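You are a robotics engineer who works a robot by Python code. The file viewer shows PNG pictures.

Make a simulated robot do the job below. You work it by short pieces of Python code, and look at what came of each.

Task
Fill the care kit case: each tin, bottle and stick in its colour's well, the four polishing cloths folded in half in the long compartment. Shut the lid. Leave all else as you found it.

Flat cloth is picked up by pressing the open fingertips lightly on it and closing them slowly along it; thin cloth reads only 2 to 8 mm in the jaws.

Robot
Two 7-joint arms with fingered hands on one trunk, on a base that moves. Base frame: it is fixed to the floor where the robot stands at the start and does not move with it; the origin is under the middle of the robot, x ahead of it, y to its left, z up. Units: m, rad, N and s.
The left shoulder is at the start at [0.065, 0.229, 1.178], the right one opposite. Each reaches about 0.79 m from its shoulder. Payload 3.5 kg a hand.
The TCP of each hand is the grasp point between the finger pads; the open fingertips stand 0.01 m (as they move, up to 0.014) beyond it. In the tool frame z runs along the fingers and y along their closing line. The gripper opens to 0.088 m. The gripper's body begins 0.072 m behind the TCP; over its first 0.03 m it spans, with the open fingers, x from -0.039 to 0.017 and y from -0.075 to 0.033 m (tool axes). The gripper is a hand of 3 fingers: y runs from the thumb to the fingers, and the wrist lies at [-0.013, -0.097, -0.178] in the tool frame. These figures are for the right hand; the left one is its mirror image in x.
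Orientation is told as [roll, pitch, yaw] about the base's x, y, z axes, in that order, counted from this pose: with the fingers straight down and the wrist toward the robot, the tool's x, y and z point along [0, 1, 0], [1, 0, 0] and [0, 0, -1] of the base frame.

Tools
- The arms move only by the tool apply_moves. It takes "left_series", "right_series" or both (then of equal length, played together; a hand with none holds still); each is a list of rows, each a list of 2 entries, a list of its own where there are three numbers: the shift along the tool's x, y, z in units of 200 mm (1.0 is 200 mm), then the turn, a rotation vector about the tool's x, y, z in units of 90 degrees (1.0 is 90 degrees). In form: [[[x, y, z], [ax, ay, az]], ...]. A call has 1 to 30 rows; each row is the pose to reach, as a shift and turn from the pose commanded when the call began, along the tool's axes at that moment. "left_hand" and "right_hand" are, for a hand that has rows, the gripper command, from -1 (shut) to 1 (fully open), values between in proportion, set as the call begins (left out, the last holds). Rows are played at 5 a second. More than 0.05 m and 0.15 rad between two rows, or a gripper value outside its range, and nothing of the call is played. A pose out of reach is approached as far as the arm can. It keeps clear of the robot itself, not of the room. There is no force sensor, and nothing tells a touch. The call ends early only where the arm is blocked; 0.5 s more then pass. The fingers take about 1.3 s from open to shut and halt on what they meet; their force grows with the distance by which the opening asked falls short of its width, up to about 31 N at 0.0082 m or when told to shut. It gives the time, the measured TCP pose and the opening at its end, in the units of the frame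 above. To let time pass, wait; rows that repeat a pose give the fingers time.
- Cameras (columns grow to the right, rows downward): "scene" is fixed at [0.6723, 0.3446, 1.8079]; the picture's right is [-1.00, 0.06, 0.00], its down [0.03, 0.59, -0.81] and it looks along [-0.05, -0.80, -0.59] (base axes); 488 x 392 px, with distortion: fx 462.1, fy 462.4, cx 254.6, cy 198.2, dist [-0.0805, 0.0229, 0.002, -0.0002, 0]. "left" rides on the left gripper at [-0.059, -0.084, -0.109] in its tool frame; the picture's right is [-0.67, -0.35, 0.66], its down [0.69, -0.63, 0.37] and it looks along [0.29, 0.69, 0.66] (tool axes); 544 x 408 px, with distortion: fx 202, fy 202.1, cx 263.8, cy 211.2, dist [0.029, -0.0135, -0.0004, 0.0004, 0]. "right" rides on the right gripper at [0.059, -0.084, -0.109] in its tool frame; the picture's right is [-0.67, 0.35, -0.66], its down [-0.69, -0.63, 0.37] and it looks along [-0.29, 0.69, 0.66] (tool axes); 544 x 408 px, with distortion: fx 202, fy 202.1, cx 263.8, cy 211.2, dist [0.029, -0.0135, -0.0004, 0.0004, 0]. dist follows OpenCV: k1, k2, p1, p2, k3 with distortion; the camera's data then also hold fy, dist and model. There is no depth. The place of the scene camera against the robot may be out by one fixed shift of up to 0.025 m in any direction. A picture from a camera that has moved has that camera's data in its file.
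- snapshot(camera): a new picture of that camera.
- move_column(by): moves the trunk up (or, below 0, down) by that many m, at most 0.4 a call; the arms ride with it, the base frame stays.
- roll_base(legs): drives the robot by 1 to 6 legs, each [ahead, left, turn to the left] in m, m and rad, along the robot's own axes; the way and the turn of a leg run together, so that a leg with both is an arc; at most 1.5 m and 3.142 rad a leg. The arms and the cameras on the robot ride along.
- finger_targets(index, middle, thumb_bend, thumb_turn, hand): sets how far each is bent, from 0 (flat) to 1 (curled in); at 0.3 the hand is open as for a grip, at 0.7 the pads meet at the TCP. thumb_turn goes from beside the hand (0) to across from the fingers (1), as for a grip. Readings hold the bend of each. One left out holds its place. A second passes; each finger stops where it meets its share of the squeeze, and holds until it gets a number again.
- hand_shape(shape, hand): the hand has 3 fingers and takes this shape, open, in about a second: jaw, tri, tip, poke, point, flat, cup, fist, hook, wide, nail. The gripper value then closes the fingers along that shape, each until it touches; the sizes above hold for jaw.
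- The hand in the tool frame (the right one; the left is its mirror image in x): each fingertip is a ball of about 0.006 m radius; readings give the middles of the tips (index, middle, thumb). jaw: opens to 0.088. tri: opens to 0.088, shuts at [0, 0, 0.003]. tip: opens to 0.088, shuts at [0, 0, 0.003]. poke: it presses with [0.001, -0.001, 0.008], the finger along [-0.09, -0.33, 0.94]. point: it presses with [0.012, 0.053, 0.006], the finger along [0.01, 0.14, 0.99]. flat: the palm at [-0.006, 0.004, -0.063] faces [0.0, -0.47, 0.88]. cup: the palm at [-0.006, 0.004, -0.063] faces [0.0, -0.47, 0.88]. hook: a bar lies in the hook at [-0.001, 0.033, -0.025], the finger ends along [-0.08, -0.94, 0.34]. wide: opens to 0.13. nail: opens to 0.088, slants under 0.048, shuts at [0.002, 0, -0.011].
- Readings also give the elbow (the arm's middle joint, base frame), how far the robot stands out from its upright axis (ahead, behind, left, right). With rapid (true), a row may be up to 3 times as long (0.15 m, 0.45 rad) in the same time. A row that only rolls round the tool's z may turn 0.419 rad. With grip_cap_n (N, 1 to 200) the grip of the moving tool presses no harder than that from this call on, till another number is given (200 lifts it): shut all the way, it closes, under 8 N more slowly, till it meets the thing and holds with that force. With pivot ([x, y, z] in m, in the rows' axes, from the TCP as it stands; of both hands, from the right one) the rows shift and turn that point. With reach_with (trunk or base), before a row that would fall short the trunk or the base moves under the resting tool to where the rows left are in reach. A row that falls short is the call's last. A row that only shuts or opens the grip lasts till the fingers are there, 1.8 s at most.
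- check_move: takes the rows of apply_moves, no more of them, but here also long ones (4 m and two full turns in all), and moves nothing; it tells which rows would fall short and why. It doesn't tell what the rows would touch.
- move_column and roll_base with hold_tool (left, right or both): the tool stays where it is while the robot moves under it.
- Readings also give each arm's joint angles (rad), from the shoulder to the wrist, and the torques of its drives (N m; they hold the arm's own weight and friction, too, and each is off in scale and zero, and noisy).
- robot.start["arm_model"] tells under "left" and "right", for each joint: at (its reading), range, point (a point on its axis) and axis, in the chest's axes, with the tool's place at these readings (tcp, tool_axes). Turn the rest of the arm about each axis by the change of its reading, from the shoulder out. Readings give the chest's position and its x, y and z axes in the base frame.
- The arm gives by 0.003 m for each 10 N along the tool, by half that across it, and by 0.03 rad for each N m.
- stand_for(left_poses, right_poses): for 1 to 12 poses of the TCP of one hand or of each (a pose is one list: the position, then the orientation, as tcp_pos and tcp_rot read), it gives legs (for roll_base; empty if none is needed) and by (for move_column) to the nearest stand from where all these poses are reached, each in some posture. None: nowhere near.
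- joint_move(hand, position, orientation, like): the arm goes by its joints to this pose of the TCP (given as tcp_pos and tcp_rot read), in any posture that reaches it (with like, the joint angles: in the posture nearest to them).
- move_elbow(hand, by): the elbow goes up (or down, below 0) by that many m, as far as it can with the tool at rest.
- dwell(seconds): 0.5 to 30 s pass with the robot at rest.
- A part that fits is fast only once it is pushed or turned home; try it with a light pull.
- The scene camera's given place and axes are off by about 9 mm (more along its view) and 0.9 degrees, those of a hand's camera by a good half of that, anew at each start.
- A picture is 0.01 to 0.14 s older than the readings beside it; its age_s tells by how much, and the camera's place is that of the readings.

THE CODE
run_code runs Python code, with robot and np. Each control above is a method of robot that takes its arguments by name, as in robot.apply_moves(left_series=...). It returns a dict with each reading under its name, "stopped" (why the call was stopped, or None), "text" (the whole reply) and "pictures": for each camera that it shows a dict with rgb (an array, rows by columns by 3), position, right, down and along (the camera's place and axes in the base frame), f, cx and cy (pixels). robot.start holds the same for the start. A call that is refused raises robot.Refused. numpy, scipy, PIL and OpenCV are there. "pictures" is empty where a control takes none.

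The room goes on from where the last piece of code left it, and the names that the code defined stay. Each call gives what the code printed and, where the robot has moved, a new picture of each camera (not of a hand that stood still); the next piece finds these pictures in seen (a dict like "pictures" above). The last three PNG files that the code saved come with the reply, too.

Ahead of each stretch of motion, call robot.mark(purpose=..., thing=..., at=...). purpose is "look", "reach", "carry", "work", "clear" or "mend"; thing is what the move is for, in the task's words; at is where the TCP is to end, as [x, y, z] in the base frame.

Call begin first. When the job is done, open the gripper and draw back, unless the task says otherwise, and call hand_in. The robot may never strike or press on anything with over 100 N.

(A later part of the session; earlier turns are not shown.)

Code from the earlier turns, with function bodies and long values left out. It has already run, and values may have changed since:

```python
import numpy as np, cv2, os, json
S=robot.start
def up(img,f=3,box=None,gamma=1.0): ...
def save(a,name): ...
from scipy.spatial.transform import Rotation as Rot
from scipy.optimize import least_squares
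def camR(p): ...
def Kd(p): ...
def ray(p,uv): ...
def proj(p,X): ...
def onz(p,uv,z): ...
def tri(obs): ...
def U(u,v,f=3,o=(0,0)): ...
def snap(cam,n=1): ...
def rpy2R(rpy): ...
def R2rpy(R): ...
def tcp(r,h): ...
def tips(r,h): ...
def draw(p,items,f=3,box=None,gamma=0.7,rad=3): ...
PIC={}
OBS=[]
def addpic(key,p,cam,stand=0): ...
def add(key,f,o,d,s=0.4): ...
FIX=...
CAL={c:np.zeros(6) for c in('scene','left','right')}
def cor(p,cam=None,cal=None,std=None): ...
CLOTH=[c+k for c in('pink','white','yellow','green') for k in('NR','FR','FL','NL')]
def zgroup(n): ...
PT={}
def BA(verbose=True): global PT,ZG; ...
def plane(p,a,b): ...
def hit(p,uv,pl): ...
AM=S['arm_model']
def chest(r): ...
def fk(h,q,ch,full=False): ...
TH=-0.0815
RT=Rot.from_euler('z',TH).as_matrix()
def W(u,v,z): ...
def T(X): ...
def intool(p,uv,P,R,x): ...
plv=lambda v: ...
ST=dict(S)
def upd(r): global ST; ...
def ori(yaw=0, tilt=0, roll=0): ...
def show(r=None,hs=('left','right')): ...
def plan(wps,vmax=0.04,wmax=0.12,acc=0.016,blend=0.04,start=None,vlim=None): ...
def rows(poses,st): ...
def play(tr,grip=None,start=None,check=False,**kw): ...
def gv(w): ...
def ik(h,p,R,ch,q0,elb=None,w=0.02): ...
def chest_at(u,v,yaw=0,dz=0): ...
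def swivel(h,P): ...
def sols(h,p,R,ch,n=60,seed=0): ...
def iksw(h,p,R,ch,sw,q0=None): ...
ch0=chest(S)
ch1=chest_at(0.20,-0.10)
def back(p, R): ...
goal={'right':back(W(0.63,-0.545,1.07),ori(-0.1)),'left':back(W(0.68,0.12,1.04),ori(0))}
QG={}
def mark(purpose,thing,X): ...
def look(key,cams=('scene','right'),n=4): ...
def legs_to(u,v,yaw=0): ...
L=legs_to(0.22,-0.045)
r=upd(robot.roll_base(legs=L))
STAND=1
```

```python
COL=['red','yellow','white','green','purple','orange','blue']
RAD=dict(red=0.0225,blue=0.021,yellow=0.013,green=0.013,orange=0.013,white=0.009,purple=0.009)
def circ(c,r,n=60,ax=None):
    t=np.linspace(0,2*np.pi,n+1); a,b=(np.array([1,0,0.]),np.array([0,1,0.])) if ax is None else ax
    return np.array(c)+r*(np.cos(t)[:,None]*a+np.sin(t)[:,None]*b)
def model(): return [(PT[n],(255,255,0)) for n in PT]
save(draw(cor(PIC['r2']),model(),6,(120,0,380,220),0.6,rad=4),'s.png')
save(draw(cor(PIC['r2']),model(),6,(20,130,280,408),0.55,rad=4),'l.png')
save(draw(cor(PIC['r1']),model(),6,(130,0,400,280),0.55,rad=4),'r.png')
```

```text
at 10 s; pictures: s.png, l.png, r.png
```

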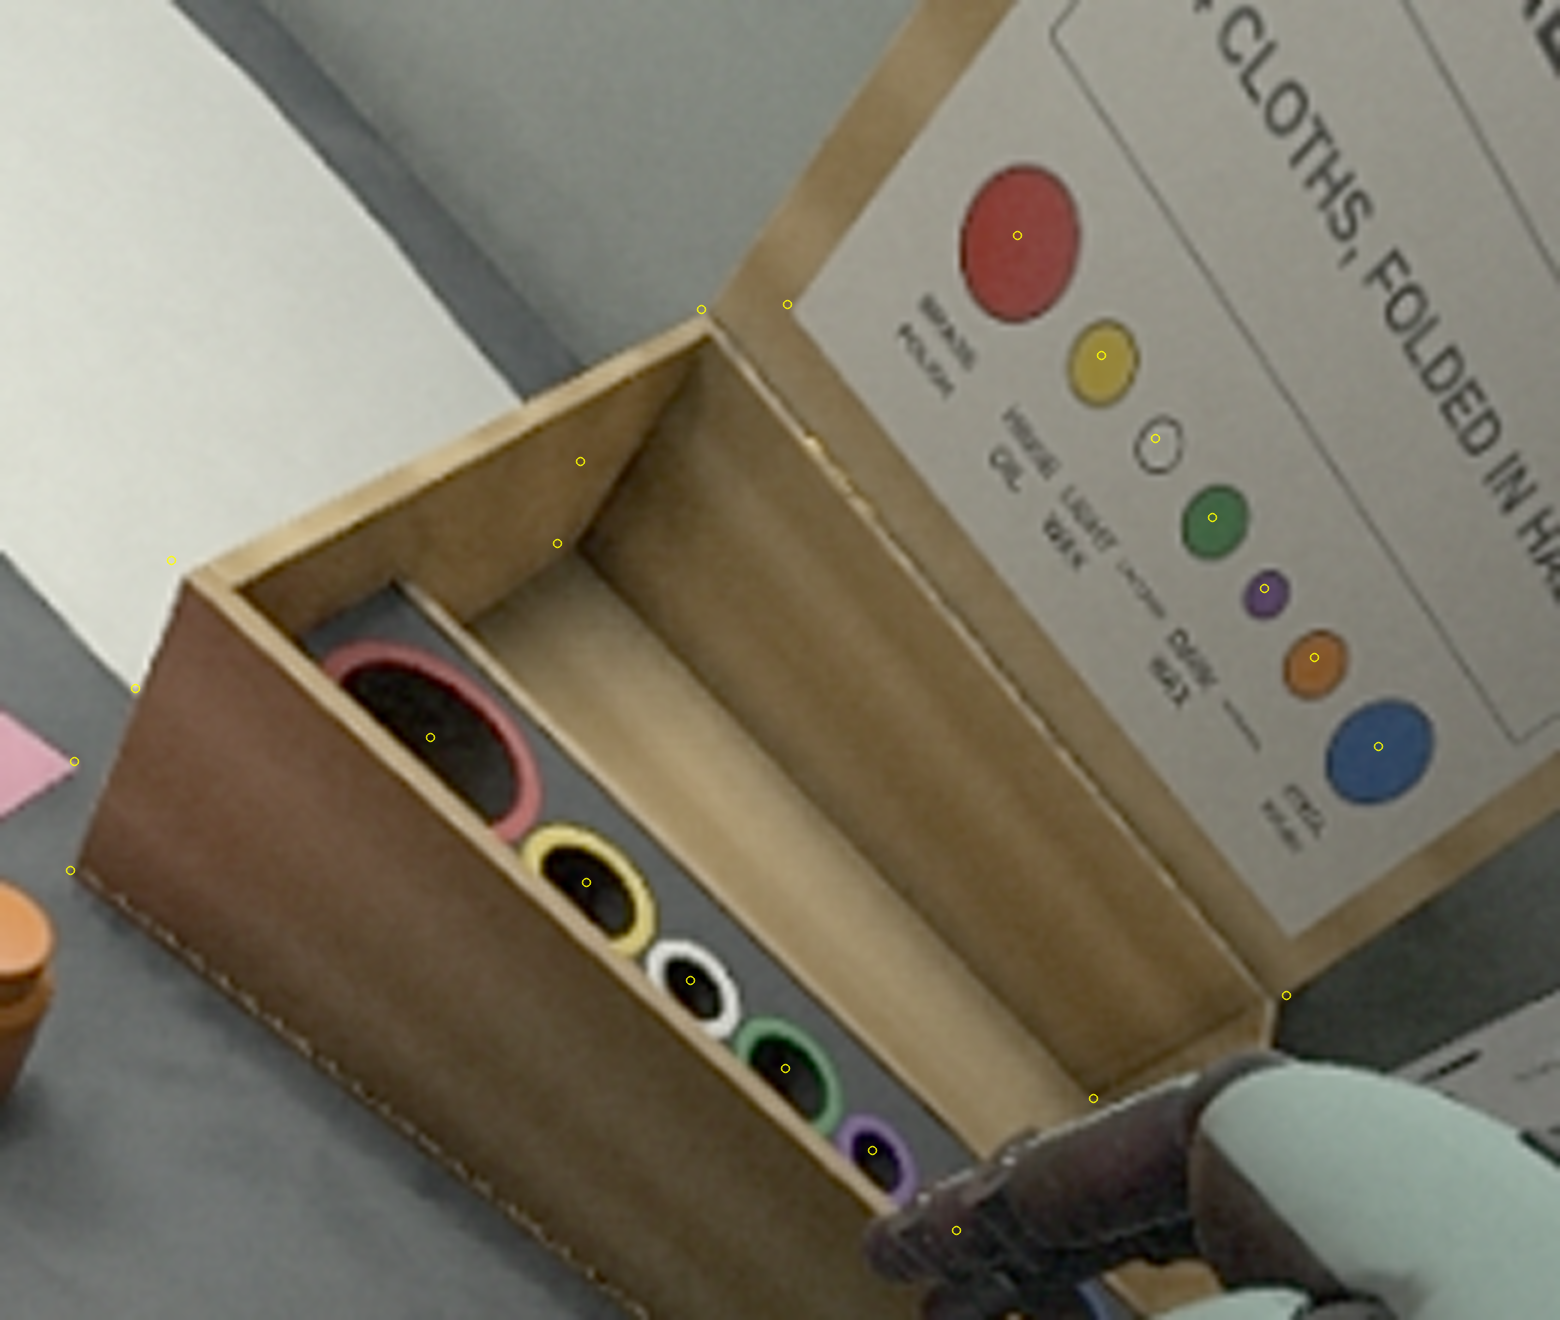

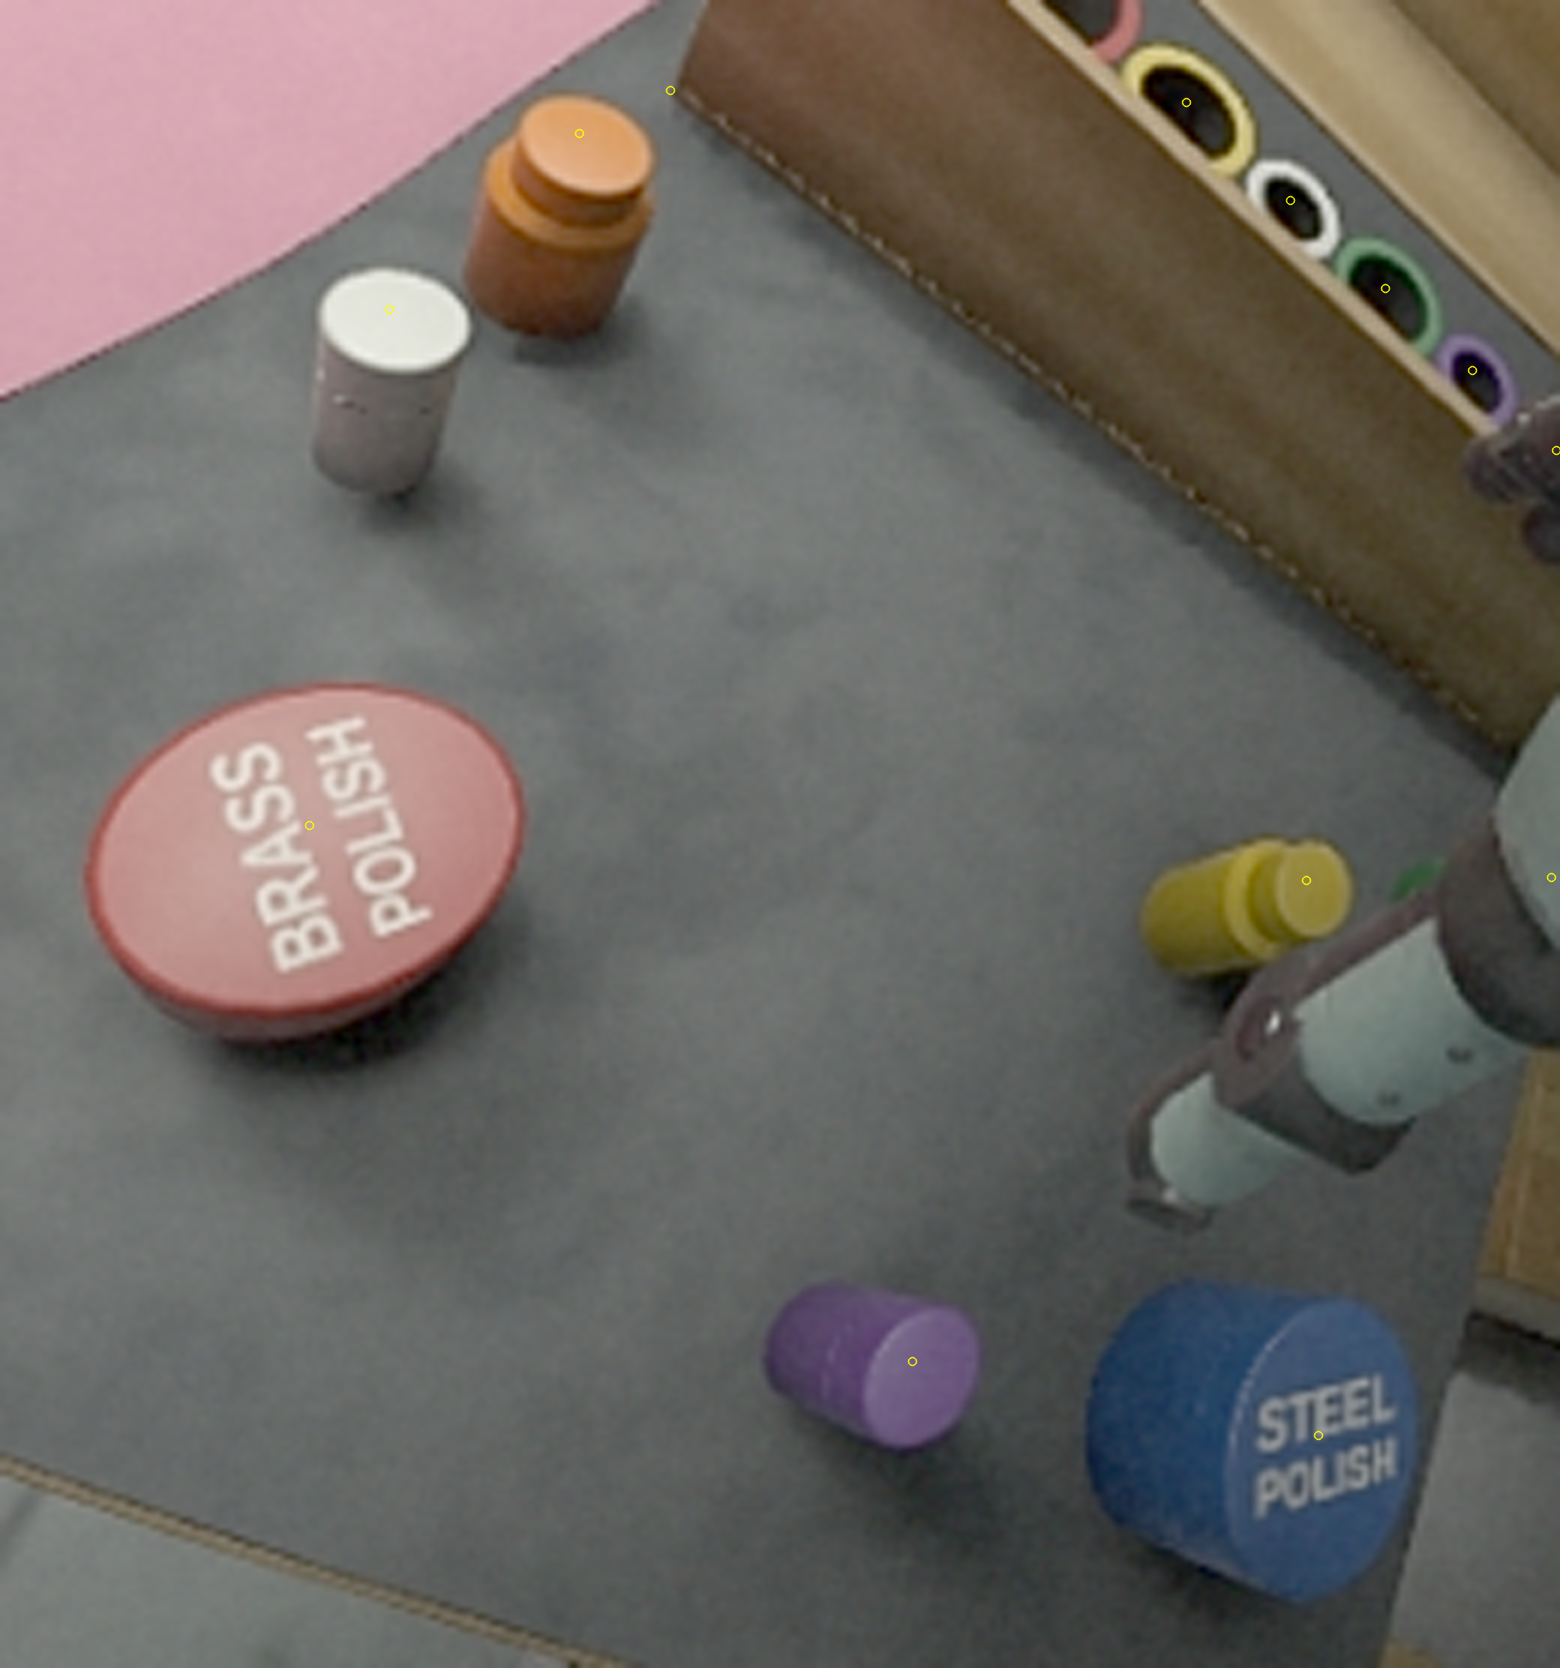

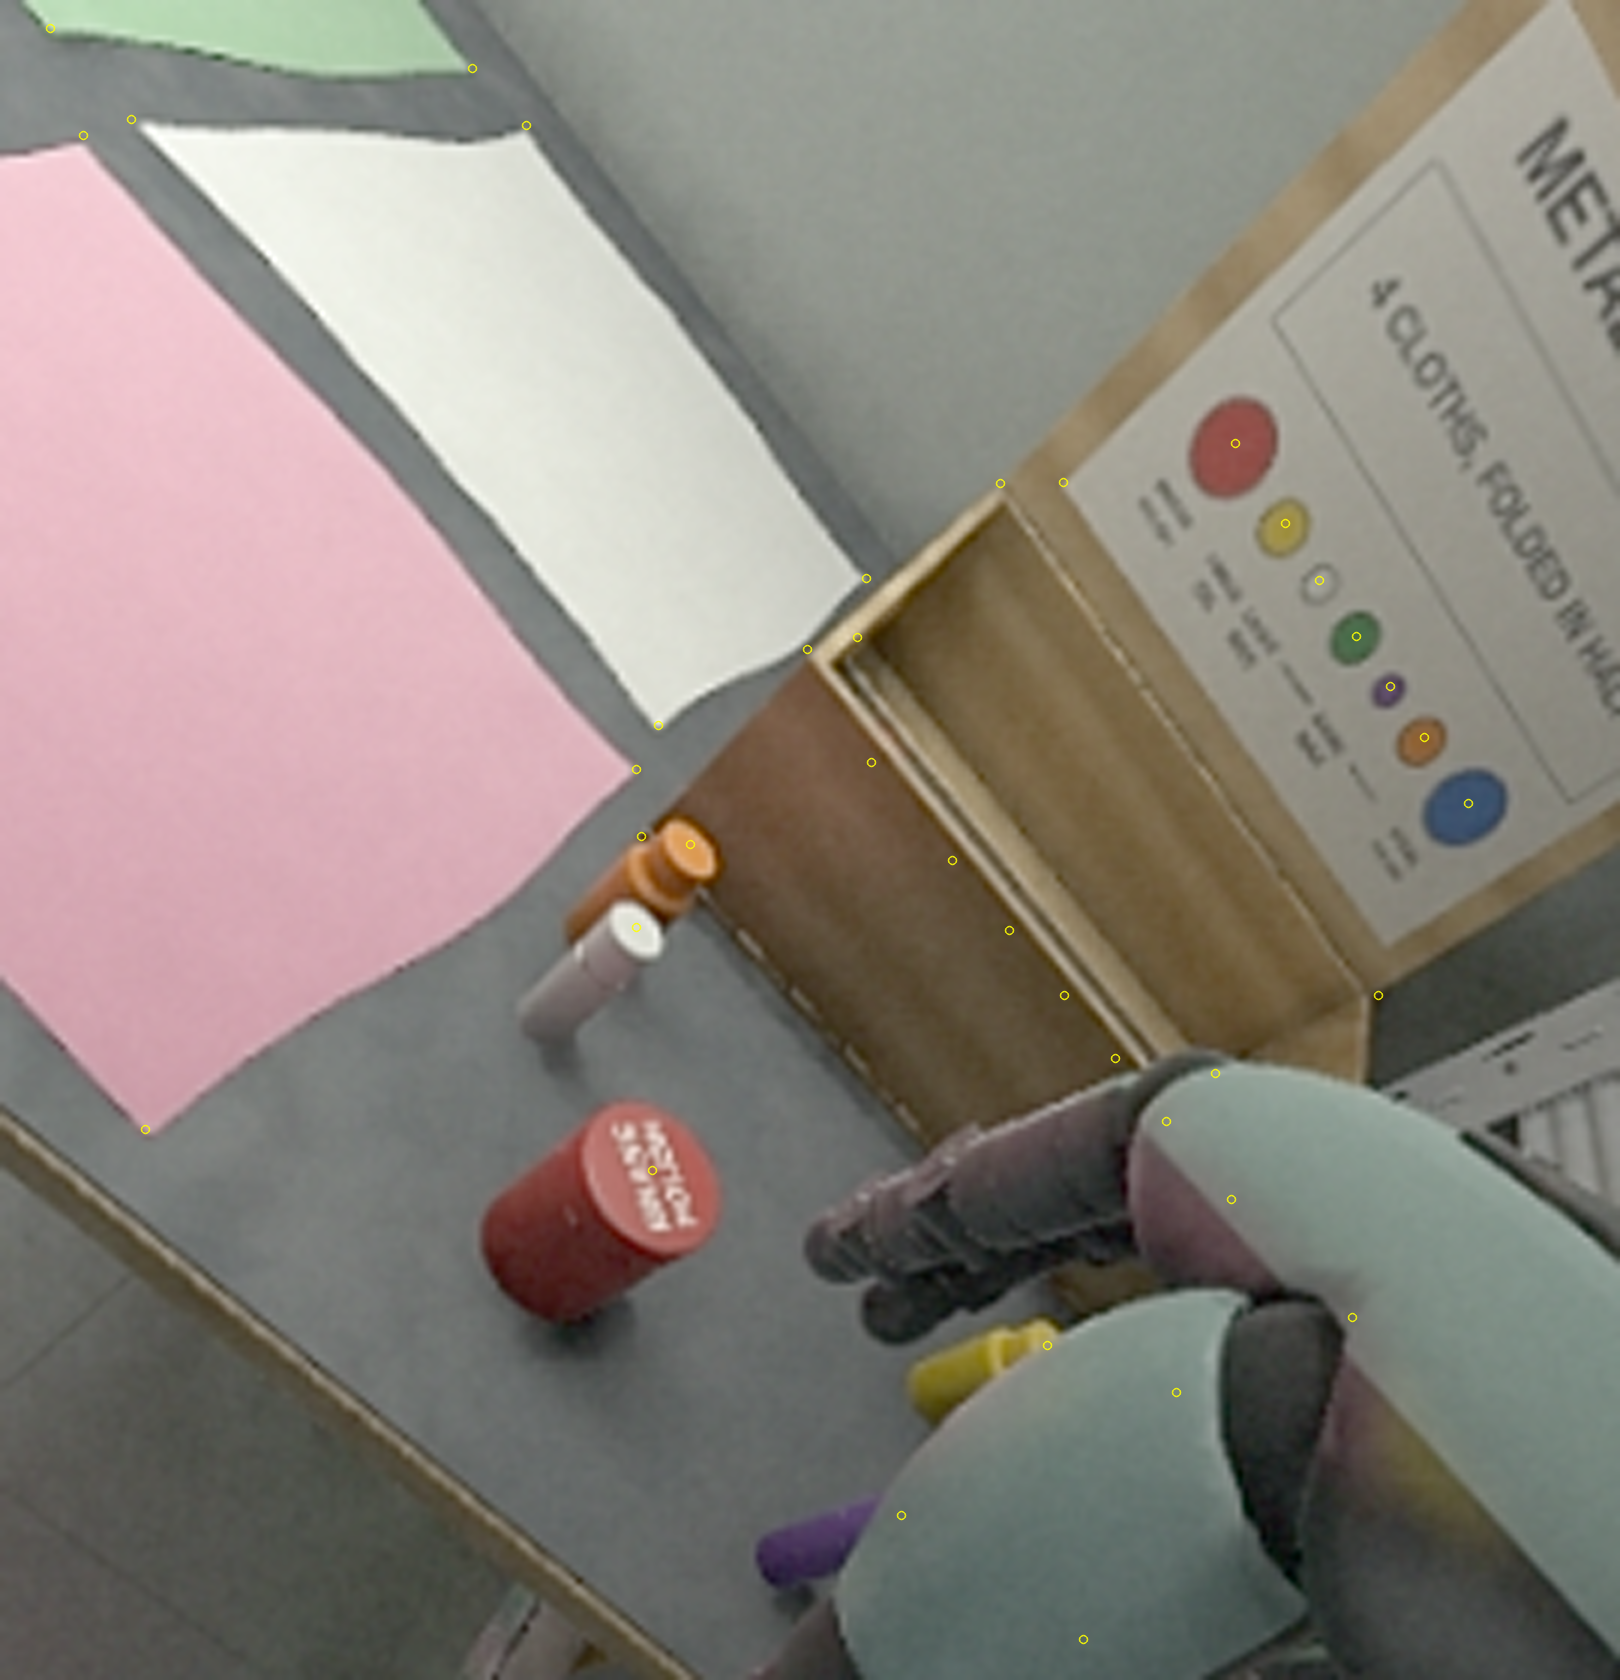

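```python
from scipy.ndimage import map_coordinates, gaussian_filter
import time
PAR={}; PRI={}
def setp(n,v,s=None,mean=None):
    PAR[n]=np.atleast_1d(np.array(v,float)).copy()
    PRI[n]=(PAR[n].copy() if mean is None else np.array(mean,float),np.ones(len(PAR[n]))*(0.01 if s is None else np.array(s)))
setp('cal_scene',CAL['scene'],[.015]*3+[.01]*3,np.zeros(6))
for c in('left','right'): setp('cal_'+c,CAL[c],[.003]*3+[.006]*3,np.zeros(6))
setp('std0',[0,0,0],[.002,.002,.002]); setp('zt',0.903); setp('zw',0.9675)
BOT=('yellow','green','orange')
for c in COL:
    setp('w_'+c,T(PT['w_'+c])[:2]); setp('Ri_'+c,RAD[c]+.0015,.003); setp('Ro_'+c,RAD[c]+.0065,.003)
    setp('i_'+c,T(PT['t_'+c])[:2]); setp('r_'+c,RAD[c],.003); setp('h_'+c,0.053,.003)
    setp('d_'+c,T(PT['d_'+c])); setp('dr_'+c,RAD[c],.003)
    if c in BOT: setp('rc_'+c,0.0095,.002); setp('hs_'+c,0.042,.003)
setp('case',[0.776,1.033,-0.333,-0.649,1.0,0.0,0.008])   # u0,u1,v left,v right,z rim,yaw,wall
for n in CLOTH: setp('p_'+n,T(PT[n])[:2])
def camof(key,P=None):
    P=PAR if P is None else P; p=PIC[key]; q=cor(p,cal={p['cam']:P['cal_'+p['cam']]+(P['pp_'+key] if 'pp_'+key in P else 0)})
    R=camR(q); pos=q['position']
    s=P.get('std%d'%p['stand']) if p['cam']!='scene' else None
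    if s is not None:
        M=Rot.from_euler('z',s[2]).as_matrix(); o=W(0.7,-0.4,0); pos=M@(pos-o)+o+W(s[0],s[1],0); R=M@R
    q['position']=T(pos); R=RT.T@R; q['right'],q['down'],q['along']=R.T
    return q    # camera in the table's axes
def casept(P,u,v,z):
    c=P['case']; a=c[5]; du,dv=u-0.9,v+0.49
    return np.stack([0.9+du*np.cos(a)-dv*np.sin(a),-0.49+du*np.sin(a)+dv*np.cos(a),z+0*du],-1)
def ring(cx,cy,z,r,t): return np.stack([cx+r*np.cos(t),cy+r*np.sin(t),z+0*t],1)
def curve(cid,t,P,cam):
    k,c=cid
    if k=='wi': return ring(*P['w_'+c],P['zw'][0],P['Ri_'+c][0],t)
    if k=='wo': return ring(*P['w_'+c],P['zw'][0],P['Ro_'+c][0],t)
    if k=='dot':
        a=np.array([0,1.,0]); b=np.array([np.sin(.179),0,np.cos(.179)])
        return P['d_'+c]+P['dr_'+c][0]*(np.cos(t)[:,None]*a+np.sin(t)[:,None]*b)
    if k=='rim':
        u0,u1,vl,vr,z,_,w=P['case']
        A={'Fo':((u0,vl),(u0,vr)),'Fi':((u0+w,vl-w),(u0+w,vr+w)),'Lo':((u0,vl),(u1,vl)),'Li':((u0+w,vl-w),(u1-w,vl-w)),'Ro':((u0,vr),(u1,vr)),'Ri':((u0+w,vr+w),(u1-w,vr+w))}[c]
        return casept(P,A[0][0]+(A[1][0]-A[0][0])*t,A[0][1]+(A[1][1]-A[0][1])*t,z)
    x,y=P['i_'+c]; zt=P['zt'][0]; r=P['r_'+c][0]; h=P['h_'+c][0]
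    if k=='top': return ring(x,y,zt+h,P['rc_'+c][0] if c in BOT else r,t)
    if k=='bot': return ring(x,y,zt,r,t)
    if k=='sh': return ring(x,y,zt+P['hs_'+c][0],r,t)
    d=cam['position'][:2]-[x,y]; a=np.arctan2(d[1],d[0])+np.arccos(min(1,r/np.linalg.norm(d)))*(1 if k=='sa' else -1)
    return np.stack([x+r*np.cos(a)+0*t,y+r*np.sin(a)+0*t,zt+t],1)
def visible(X,cam,P,items,skip=None):
    C=cam['position']; ok=np.ones(len(X),bool); u0,u1,vl,vr,z,_,w=P['case']
    for s in np.r_[np.linspace(0.004,0.15,75)]:
        Y=X+(C-X)/np.linalg.norm(C-X,axis=1,keepdims=True)*s
        m=0.0015
        ino=(Y[:,0]>u0-m)&(Y[:,0]<u1+m)&(Y[:,1]<vl+m)&(Y[:,1]>vr-m)&(Y[:,2]<z+m)
        ini=(Y[:,0]>u0+w+m)&(Y[:,0]<u1-w-m)&(Y[:,1]<vl-w-m)&(Y[:,1]>vr+w+m)
        if skip!='rim': ok&=~(ino&~ini)
        for c in items:
            if c!=skip: ok&=~((np.linalg.norm(Y[:,:2]-P['i_'+c],axis=1)<P['r_'+c][0]+m)&(Y[:,2]<P['zt'][0]+P['h_'+c][0]+m))
    return ok
HANDPOLY=np.array([(205,335),(208,312),(226,290),(262,273),(272,245),(290,224),(268,224),(261,205),(280,190),(316,176),(335,171),(375,182),(420,212),(445,232),(480,205),(544,200),(544,408),(400,408),(400,325),(348,280),(290,305),(255,320),(222,340)],np.int32)
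def findedge(img,uv,nrm,rng=2.0,tan=0.7):
    s=np.arange(-rng-0.75,rng+0.76,0.25); tg=np.c_[-nrm[:,1],nrm[:,0]]
    prof=0
    for o in(-tan,0,tan):
        Q=uv[:,None]+s[None,:,None]*nrm[:,None]+o*tg[:,None]
        prof=prof+np.stack([map_coordinates(img[...,ch],[Q[...,1],Q[...,0]],order=3,mode='nearest') for ch in range(3)],-1)/3
    g=np.linalg.norm(prof[:,4:]-prof[:,:-4],axis=2); sg=s[2:-2]
    i=np.argmax(g*(1-0.25*(sg/rng)**2),1); ar=np.arange(len(uv))
    for _ in range(3):
        i=np.clip(i,1,g.shape[1]-2); i=np.where(g[ar,i+1]>g[ar,i],i+1,np.where(g[ar,i-1]>g[ar,i],i-1,i))
    ok=(i>0)&(i<g.shape[1]-1); i=np.clip(i,1,g.shape[1]-2)
    a,b,c=g[ar,i-1],g[ar,i],g[ar,i+1]; d=np.clip(0.5*(a-c)/np.minimum(a-2*b+c,-1e-6),-1,1)
    return uv+(sg[i]+0.25*d)[:,None]*nrm,b*ok
EDG={}
def measure(key,rng=2.0,items=None,wells=None,mask=None,dots=True,rim=True,gmin=8):
    p=PIC[key]; cam=camof(key); out=[]
    items=p.get('items',COL) if items is None else items; wells=p.get('wells',COL) if wells is None else wells
    mk=np.zeros(p['rgb'].shape[:2],np.uint8)
    if p['cam']=='right': cv2.fillPoly(mk,[HANDPOLY],1)
    if p['cam']=='left': cv2.fillPoly(mk,[(HANDPOLY*[-1,1]+[527,0]).astype(np.int32)],1)
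    for poly in p.get('mask',[]): cv2.fillPoly(mk,[np.array(poly,np.int32)],1)
    L=[]; full=np.linspace(0,2*np.pi,24,endpoint=False)
    for c in wells: L+=[(('wi',c),full),(('wo',c),full)]
    if dots: L+=[(('dot',c),full) for c in COL if c!='white']
    if rim: L+=[(('rim',e),np.linspace(0.06,0.94,14)) for e in('Fo','Fi','Lo','Li')] if p['cam']=='right' else []
    for c in items:
        d=cam['position'][:2]-PAR['i_'+c]; a=np.arctan2(d[1],d[0]); hh=PAR['hs_'+c][0] if c in BOT else PAR['h_'+c][0]
        L+=[(('top',c),full),(('bot',c),a+np.linspace(-1.1,1.1,9))]
        if np.linalg.norm(d)>0.06: L+=[((k,c),np.linspace(0.006,hh-0.004,6)) for k in('sa','sb')]
        if c in BOT: L+=[(('sh',c),a+np.linspace(-1.2,1.2,7))]
    for cid,t in L:
        X=curve(cid,t,PAR,cam); 
        if np.any((X-cam['position'])@cam['along']<0.03): continue
        uv=proj(cam,X); tg=proj(cam,curve(cid,t+1e-4,PAR,cam))-uv; tg/=np.linalg.norm(tg,axis=1,keepdims=True); n=np.c_[-tg[:,1],tg[:,0]]
        ok=(uv[:,0]>4)&(uv[:,1]>4)&(uv[:,0]<mk.shape[1]-5)&(uv[:,1]<mk.shape[0]-5)&((X-cam['position'])@cam['along']>0.45*np.linalg.norm(X-cam['position'],axis=1))
        ok&=visible(X,cam,PAR,items,'rim' if cid[0]=='rim' else (cid[1] if cid[0] in('top','bot','sh','sa','sb') else None))
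        ok[ok]&=mk[uv[ok,1].astype(int),uv[ok,0].astype(int)]==0
        if not ok.any(): continue
        r_=rng if not(cid[0] in('wi','wo') and p['cam']!='right') else min(rng,0.8)
        m,g=findedge(p['rgb'],uv[ok],n[ok],r_); k=g>gmin
        if k.any(): out.append((cid,t[ok][k],m[k],n[ok][k]))
    EDG[key]=out
POBS=[o for o in OBS if o[1] in CLOTH]
def resid_pic(key,P):
    cam=camof(key,P); r=[]; sg={'scene':0.35,'right':0.45,'left':0.8}[PIC[key]['cam']]
    ob=EDG.get(key,[])
    if ob:
        X=np.concatenate([curve(cid,t,P,cam) for cid,t,m,n in ob])
        r.append(((proj(cam,X)-np.concatenate([o[2] for o in ob]))*np.concatenate([o[3] for o in ob])).sum(1)/sg)
    for o in POBS:
        if o[0]==key: r.append((proj(cam,np.r_[P['p_'+o[1]],P['zt'][0]+0.001])-o[2])/(o[3]*1.3))
    for fx in FIX:
        if fx[0]==key:
            X=fx[1]; s=P.get('std%d'%PIC[key]['stand'])
            if s is not None: o=W(0.7,-0.4,0); X=Rot.from_euler('z',s[2]).apply(X-o)+o+W(s[0],s[1],0)
            r.append((proj(cam,T(X))-fx[2])/fx[3])
    return np.concatenate(r) if r else np.zeros(0)
def solve(keys,free=None,it=3,verbose=True):
    names=list(PAR) if free is None else free; off=np.cumsum([0]+[len(PAR[n]) for n in names])
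    for _ in range(it):
        H=np.zeros((off[-1],)*2); g=np.zeros(off[-1]); rms={}
        for key in keys:
            r=resid_pic(key,PAR)
            if not len(r): continue
            w=1/(1+(r/1.5)**2); rms[key]=(len(r),round(float(np.median(np.abs(r))),2)); J=np.zeros((len(r),off[-1]))
            used={c[1] for c,_,_,_ in EDG.get(key,[])}
            for n,o in zip(names,off):
                if n.startswith('pp_') and n!='pp_'+key: continue
                if n.startswith('cal_') and n!='cal_'+PIC[key]['cam']: continue
                if n.startswith('p_') and not any(b[0]==key and b[1]==n[2:] for b in POBS): continue
                if n.split('_')[-1] in COL and n.split('_')[-1] not in used: continue
                for j in range(len(PAR[n])):
                    P=dict(PAR); P[n]=PAR[n].copy(); P[n][j]+=1e-6; J[:,o+j]=(resid_pic(key,P)-r)/1e-6
            H+=J.T@(J*w[:,None]); g+=J.T@(r*w)
        for n,o in zip(names,off):
            m,s=PRI[n]; i=np.arange(o,o+len(m)); H[i,i]+=1/s**2; g[i]+=(PAR[n]-m)/s**2
        d=-np.linalg.solve(H,g)
        for n,o in zip(names,off): PAR[n]=PAR[n]+d[o:o+len(PAR[n])]
    sd=np.sqrt(np.diag(np.linalg.inv(H))); SD={n:sd[o:o+len(PAR[n])] for n,o in zip(names,off)}
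    if verbose: print(rms)
    return SD
def addpp(k): setp('pp_'+k,np.zeros(6),[.0005]*3+[.0012]*3)
for k in('r0','r1','r2','l0','l1','l2'): addpp(k)
def pobs(key,f,o,d,s=0.4):
    for n,uv in d.items(): POBS.append((key,n,U(uv[0],uv[1],f,o),s))
pobs('r1',6,(130,0),dict(greenNR=(52,33),greenFR=(472,70),whiteNL=(135,124),whiteFL=(528,128),pinkFL=(82,141),whiteFR=(863,579),whiteNR=(657,731),pinkFR=(637,771),pinkNR=(148,1138)))
pobs('r2',6,(120,0),dict(pinkFR=(80,768)))
KEYS=['s0','r0','l0','r1','r2']
t0=time.time()
for rng in(2.5,1.5):
    for k in KEYS: measure(k,rng)
    SD=solve(KEYS,it=2)
print(time.time()-t0)
for n in PAR:
    if n[:2] not in('p_','d_','dr'): print(n,PAR[n],SD[n])
```

```text
{'s0': (781, 0.31), 'r0': (552, 0.31), 'l0': (396, 0.44), 'r1': (349, 0.27), 'r2': (548, 0.63)}
{'s0': (783, 0.25), 'r0': (554, 0.26), 'l0': (453, 0.44), 'r1': (354, 0.19), 'r2': (575, 0.24)}
19.171222448349
cal_scene [-0.0039  0.0057  0.006  -0.0079  0.0041  0.0071] [0.0023 0.0016 0.0022 0.0013 0.0021 0.0016]
cal_left [ 0.0008 -0.001   0.0026 -0.0044  0.0005  0.0041] [0.0009 0.0009 0.0014 0.0023 0.0021 0.0019]
cal_right [ 0.0033 -0.0022 -0.0032 -0.0001 -0.0014 -0.0034] [0.0007 0.0008 0.001  0.0017 0.0015 0.0017]
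std0 [-0.0005 -0.0008  0.0004] [0.0008 0.0009 0.0012]
zt [0.9016] [0.0012]
zw [0.9664] [0.0012]
w_red [ 0.8273 -0.3734] [0.001  0.0009]
Ri_red [0.0229] [0.0002]
Ro_red [0.0277] [0.0002]
i_red [ 0.6051 -0.4013] [0.0009 0.0009]
r_red [0.0212] [0.0001]
h_red [0.0543] [0.0003]
w_yellow [ 0.8275 -0.4219] [0.0011 0.0009]
Ri_yellow [0.0137] [0.0002]
Ro_yellow [0.0188] [0.0002]
i_yellow [ 0.6784 -0.5465] [0.001 0.001]
r_yellow [0.0126] [0.0002]
h_yellow [0.0543] [0.0003]
rc_yellow [0.0099] [0.0001]
hs_yellow [0.0382] [0.0004]
w_white [ 0.8276 -0.4573] [0.0011 0.0009]
Ri_white [0.0096] [0.0002]
Ro_white [0.0148] [0.0002]
i_white [ 0.6715 -0.355 ] [0.0009 0.0008]
r_white [0.0087] [0.0001]
h_white [0.0541] [0.0003]
w_green [ 0.8275 -0.4927] [0.0011 0.0009]
Ri_green [0.0136] [0.0002]
Ro_green [0.0185] [0.0002]
i_green [ 0.7167 -0.6129] [0.0011 0.0011]
r_green [0.0125] [0.0003]
h_green [0.0536] [0.0005]
rc_green [0.0098] [0.0003]
hs_green [0.0426] [0.0008]
w_purple [ 0.8276 -0.5282] [0.0011 0.001 ]
Ri_purple [0.0096] [0.0002]
Ro_purple [0.0147] [0.0002]
i_purple [ 0.5788 -0.515 ] [0.001 0.001]
r_purple [0.0087] [0.0001]
h_purple [0.0541] [0.0004]
w_orange [ 0.8277 -0.5635] [0.0012 0.001 ]
Ri_orange [0.0133] [0.0002]
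Ro_orange [0.0189] [0.0002]
i_orange [ 0.718  -0.3496] [0.0009 0.0008]
r_orange [0.0127] [0.0001]
h_orange [0.0544] [0.0003]
rc_orange [0.0097] [0.0001]
hs_orange [0.0436] [0.0005]
w_blue [ 0.8277 -0.6119] [0.0012 0.0011]
Ri_blue [0.0223] [0.0003]
Ro_blue [0.028] [0.0003]
i_blue [ 0.5923 -0.5928] [0.001  0.0011]
r_blue [0.0216] [0.0001]
h_blue [0.0536] [0.0004]
case [ 0.7755  1.0331 -0.333  -0.6489  0.9999  0.0033  0.0056] [0.0011 0.01   0.0009 0.01   0.0012 0.0026 0.0002]
pp_r0 [ 0.0003  0.0003 -0.     -0.0003 -0.0004  0.0003] [0.0004 0.0004 0.0004 0.0009 0.0009 0.0008]
pp_r1 [-0.0002 -0.0002  0.      0.0004  0.0006  0.    ] [0.0004 0.0004 0.0004 0.0009 0.0008 0.0008]
pp_r2 [-0.     -0.0001 -0.0001 -0.0001 -0.0002 -0.0004] [0.0004 0.0005 0.0004 0.0009 0.0009 0.001 ]
pp_l0 [ 0.     -0.      0.0001 -0.0002  0.      0.0002] [0.0005 0.0005 0.0005 0.0012 0.0012 0.0012]
pp_l1 [0. 0. 0. 0. 0. 0.] [0.0005 0.0005 0.0005 0.0012 0.0012 0.0012]
pp_l2 [0. 0. 0. 0. 0. 0.] [0.0005 0.0005 0.0005 0.0012 0.0012 0.0012]
at 10 s; pictures: none, as the robot has not moved
```

```python
def overlay(key,f,box,gamma=0.6,extra=(),items=None,pts=False):
    cam=camof(key); it=[]; full=np.linspace(0,2*np.pi,61)
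    for c in COL: it+=[(curve((k,c),full,PAR,cam),(0,255,255)) for k in('wi',)]
    for c in (PIC[key].get('items',COL) if items is None else items):
        it+=[(curve((k,c),full,PAR,cam),(255,255,255)) for k in(('top','bot','sh') if c in BOT else ('top','bot'))]
    it+=[(curve(('rim',e),np.linspace(0,1,30),PAR,cam),(255,0,255)) for e in('Fo','Fi','Lo','Li','Ro','Ri')]
    return draw(cam,it+list(extra),f,box,gamma)
save(overlay('r2',6,(20,70,290,408)),'r.png')
save(overlay('s2',9,(160,195,320,325)),'s.png')
```

```text
at 10 s; pictures: s.png
```

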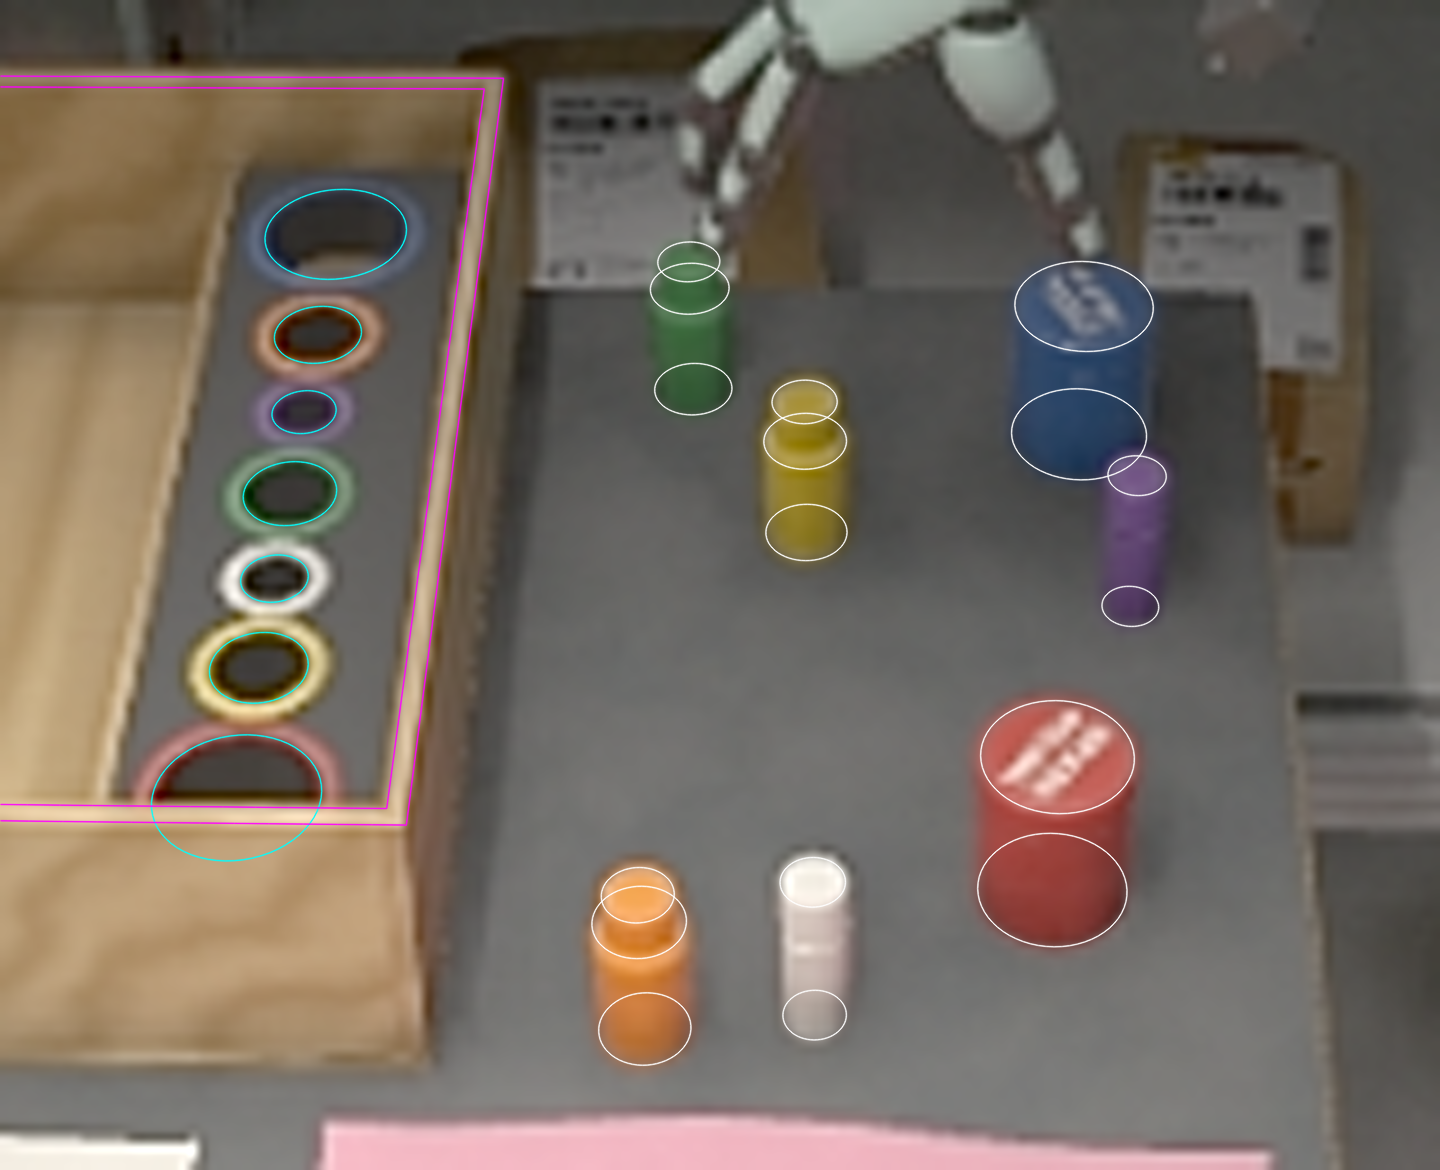

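View /workdir/runs/start0/r.png

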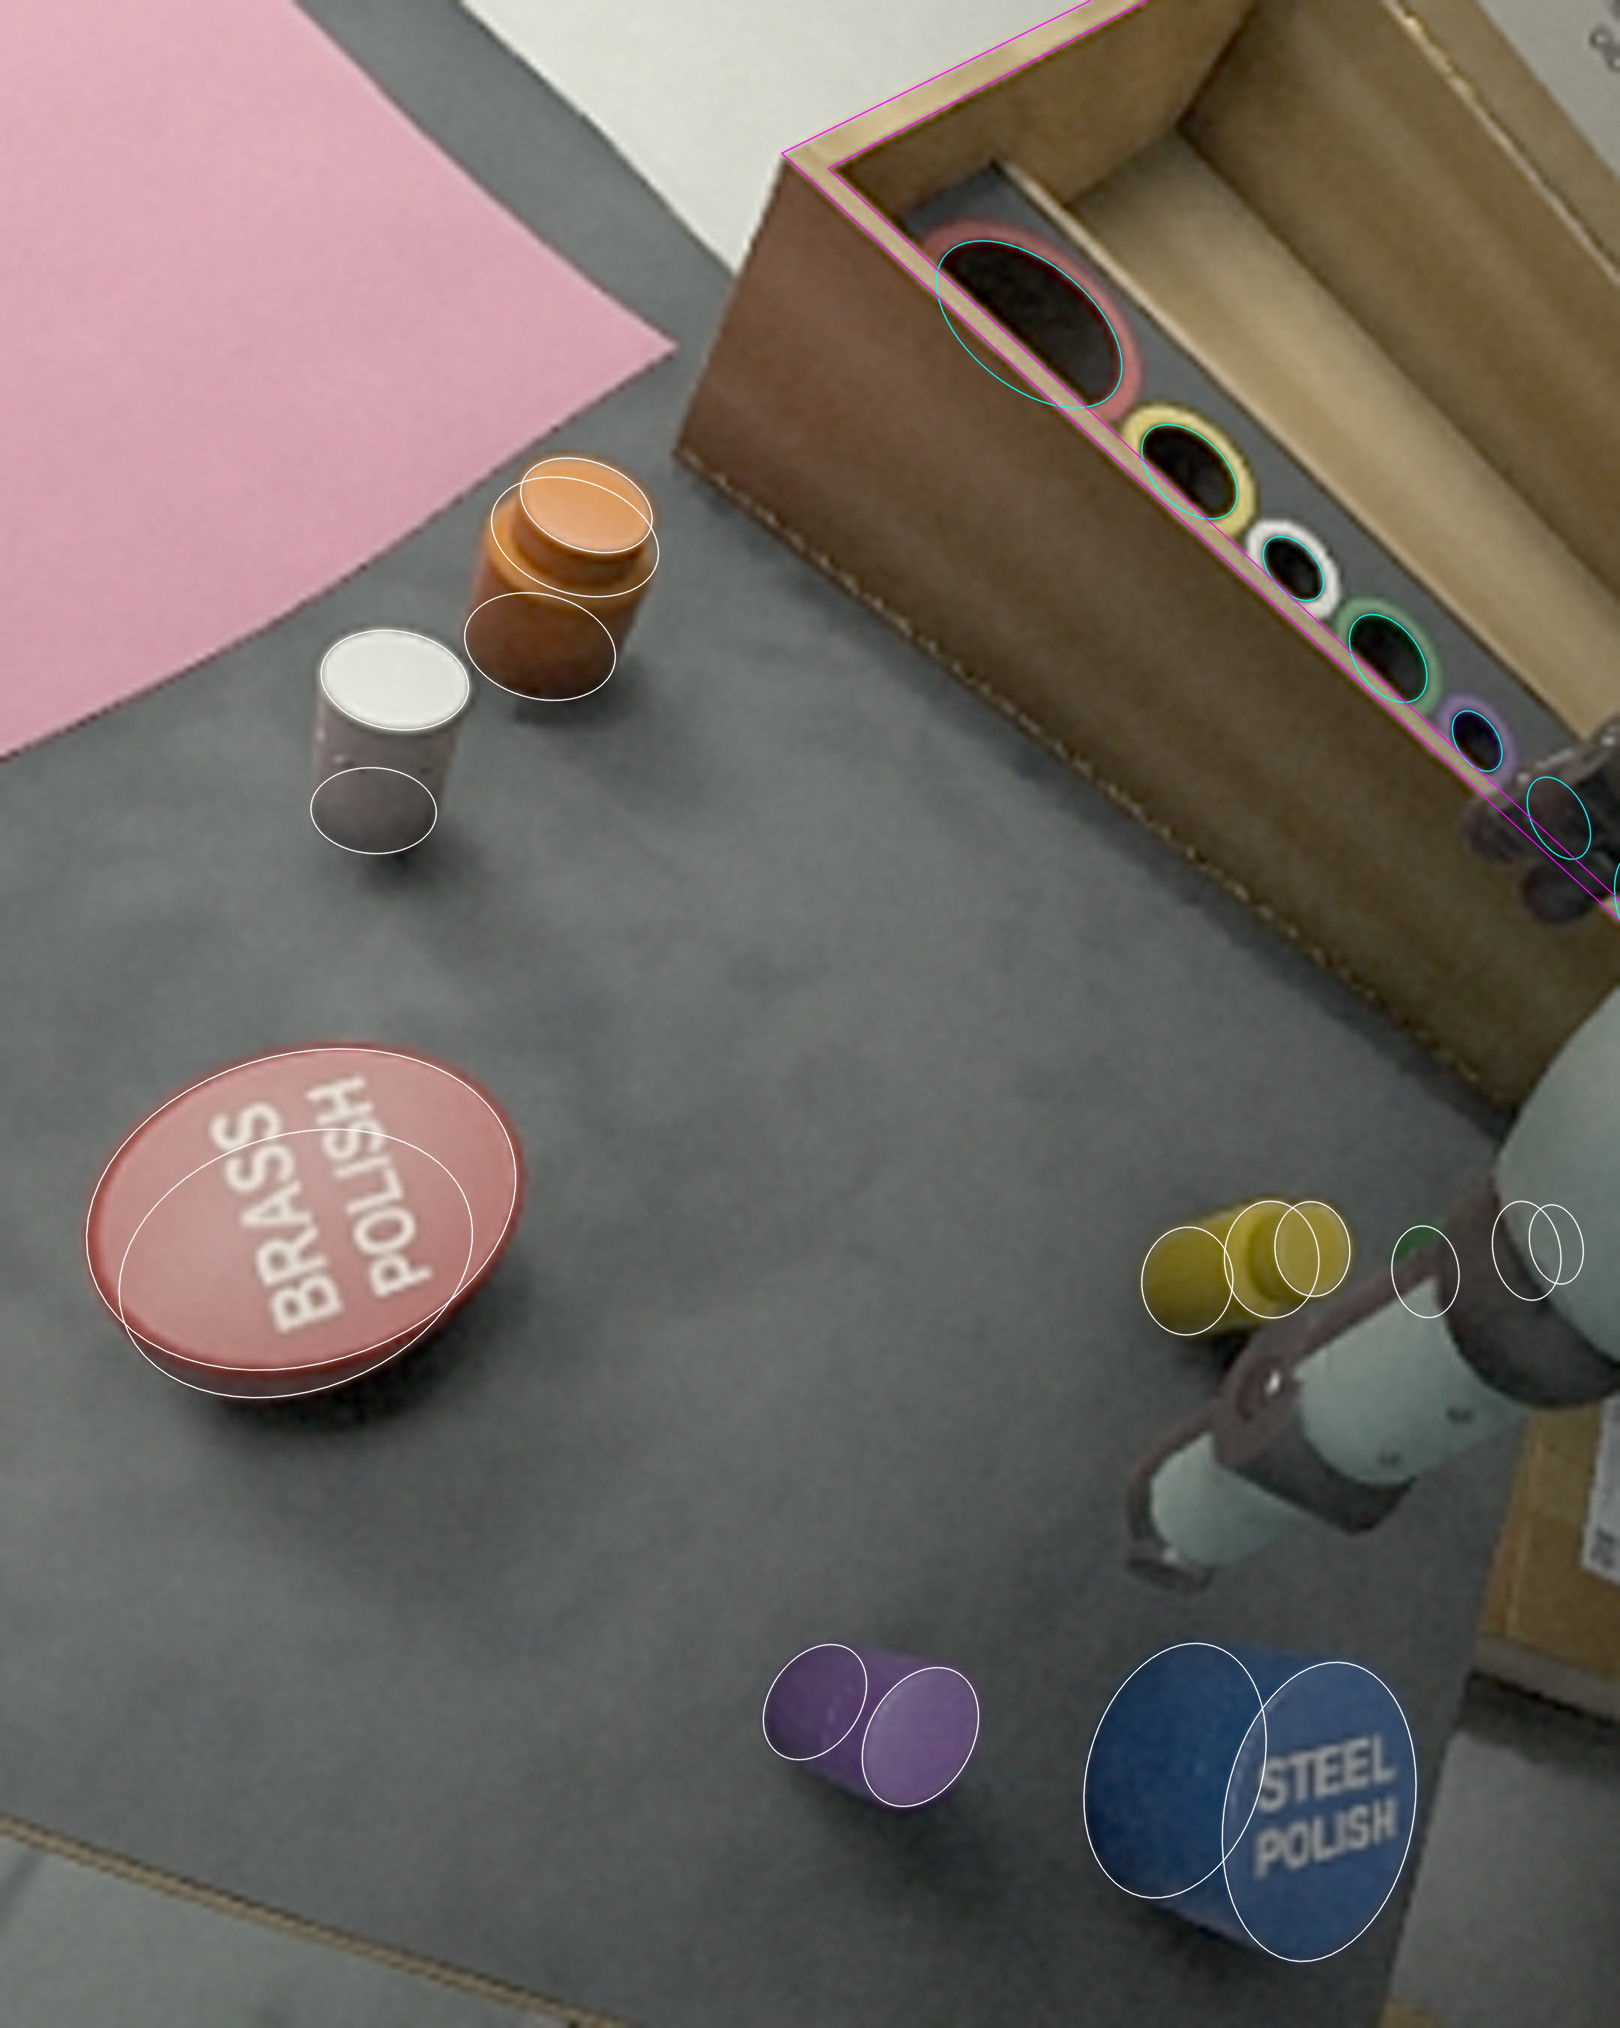

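```python
def shift(a,b,box=(40,120,215,330)):
    g=lambda p:cv2.GaussianBlur(p['rgb'].mean(2).astype(np.float32),(0,0),1.2)[box[1]:box[3],box[0]:box[2]]
    M=np.eye(2,3,dtype=np.float32); _,M=cv2.findTransformECC(g(a),g(b),M,cv2.MOTION_TRANSLATION,(3,100,1e-7),None,1); return M[:,2]
sharp=lambda p:np.abs(cv2.Laplacian(p['rgb'].mean(2)[200:330,60:215],cv2.CV_64F)).mean()
for k in('s0','s1','s2'): print(k,shift(PIC['s0'],PIC[k]),sharp(PIC[k]))
for i in range(4):
    p=snap('scene',1); print(shift(PIC['s0'],p),sharp(p))
```

```text
s0 [-0. -0.] 15.21874276261373
s1 [-0.0138 -0.0169] 15.258234077750208
s2 [-0.0171 -0.0082] 15.242444168734492
[-0.0106 -0.0138] 15.56484698097601
[-0.0145 -0.0164] 15.571298593879238
[-0.0106 -0.0178] 15.558494623655914
[-0.011  -0.0203] 15.532423490488009
at 10 s; pictures: none, as the robot has not moved
```

```python
def go(h,wps,grip=None,check=False,**kw):
    pk={k:kw.pop(k) for k in('vmax','wmax','acc','blend','vlim') if k in kw}
    tr=plan({h:[(W(*p),R) for p,R in wps]},**pk)
    if check: return play(tr,check=True)
    return play(tr,grip=None if grip is None else {h:grip},**kw)
def hold(h,grip,n=1,**kw):
    return upd(robot.apply_moves(**{h+'_series':[[[0,0,0],[0,0,0]]]*n,h+'_hand':float(grip)},**kw))
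ZT=PAR['zt'][0]
RY=ori(-0.1)
def over(c_uv,R,z,off=(-0.002,0,0)):
    o=T(R@np.array(off)); return (c_uv[0]-o[0],c_uv[1]-o[1],z)
g=over(PAR['i_blue'],RY,ZT+0.046)
wp=[((g[0],g[1],1.0),RY),(g,RY)]
go('right',wp,check=True,vlim=[0.04,0.02],blend=0.025)
mark('reach','blue tin',W(*g))
r=go('right',wp,grip=gv(0.062),vlim=[0.04,0.02],blend=0.025); show(hs=['right']); print(g,ST['right_fingertips'],ST['right_bend'])
look('3')
ex=[(T(t),(255,0,0)) for t in tips(ST,'right')]
save(overlay('r3',5,(130,130,400,408),0.5,ex),'r3.png'); save(overlay('s3',9,(220,170,330,280),0.6,ex),'s3.png')
```

```text
8 rows; every row is in reach
right uvz [ 0.5921 -0.5911  0.947 ] rpy [ 0.002   0.003  -0.0985] w 0.06 elbow [ 0.257 -0.533  0.975] q [-0.045, 0.916, 0.744, 1.925, 1.653, -1.869, 0.555]
t 11.8 base [ 0.2261 -0.0417] 0.0025 chest [ 0.2343 -0.0428  1.1475] [0.9865, -0.0813, -0.1424] [0.54, 0.26, 0.52, 0.61]
(np.float64(0.5925479346035439), np.float64(-0.5908344183727795), np.float64(0.9475641381544317)) [[0.0049, 0.0366, 0.002], [-0.0094, 0.0377, 0.002], [0.0007, -0.0372, 0.0016]] [0.42, 0.42, 0.43, 0.99]
at 12 s; pictures: scene, right, r3.png, s3.png
```

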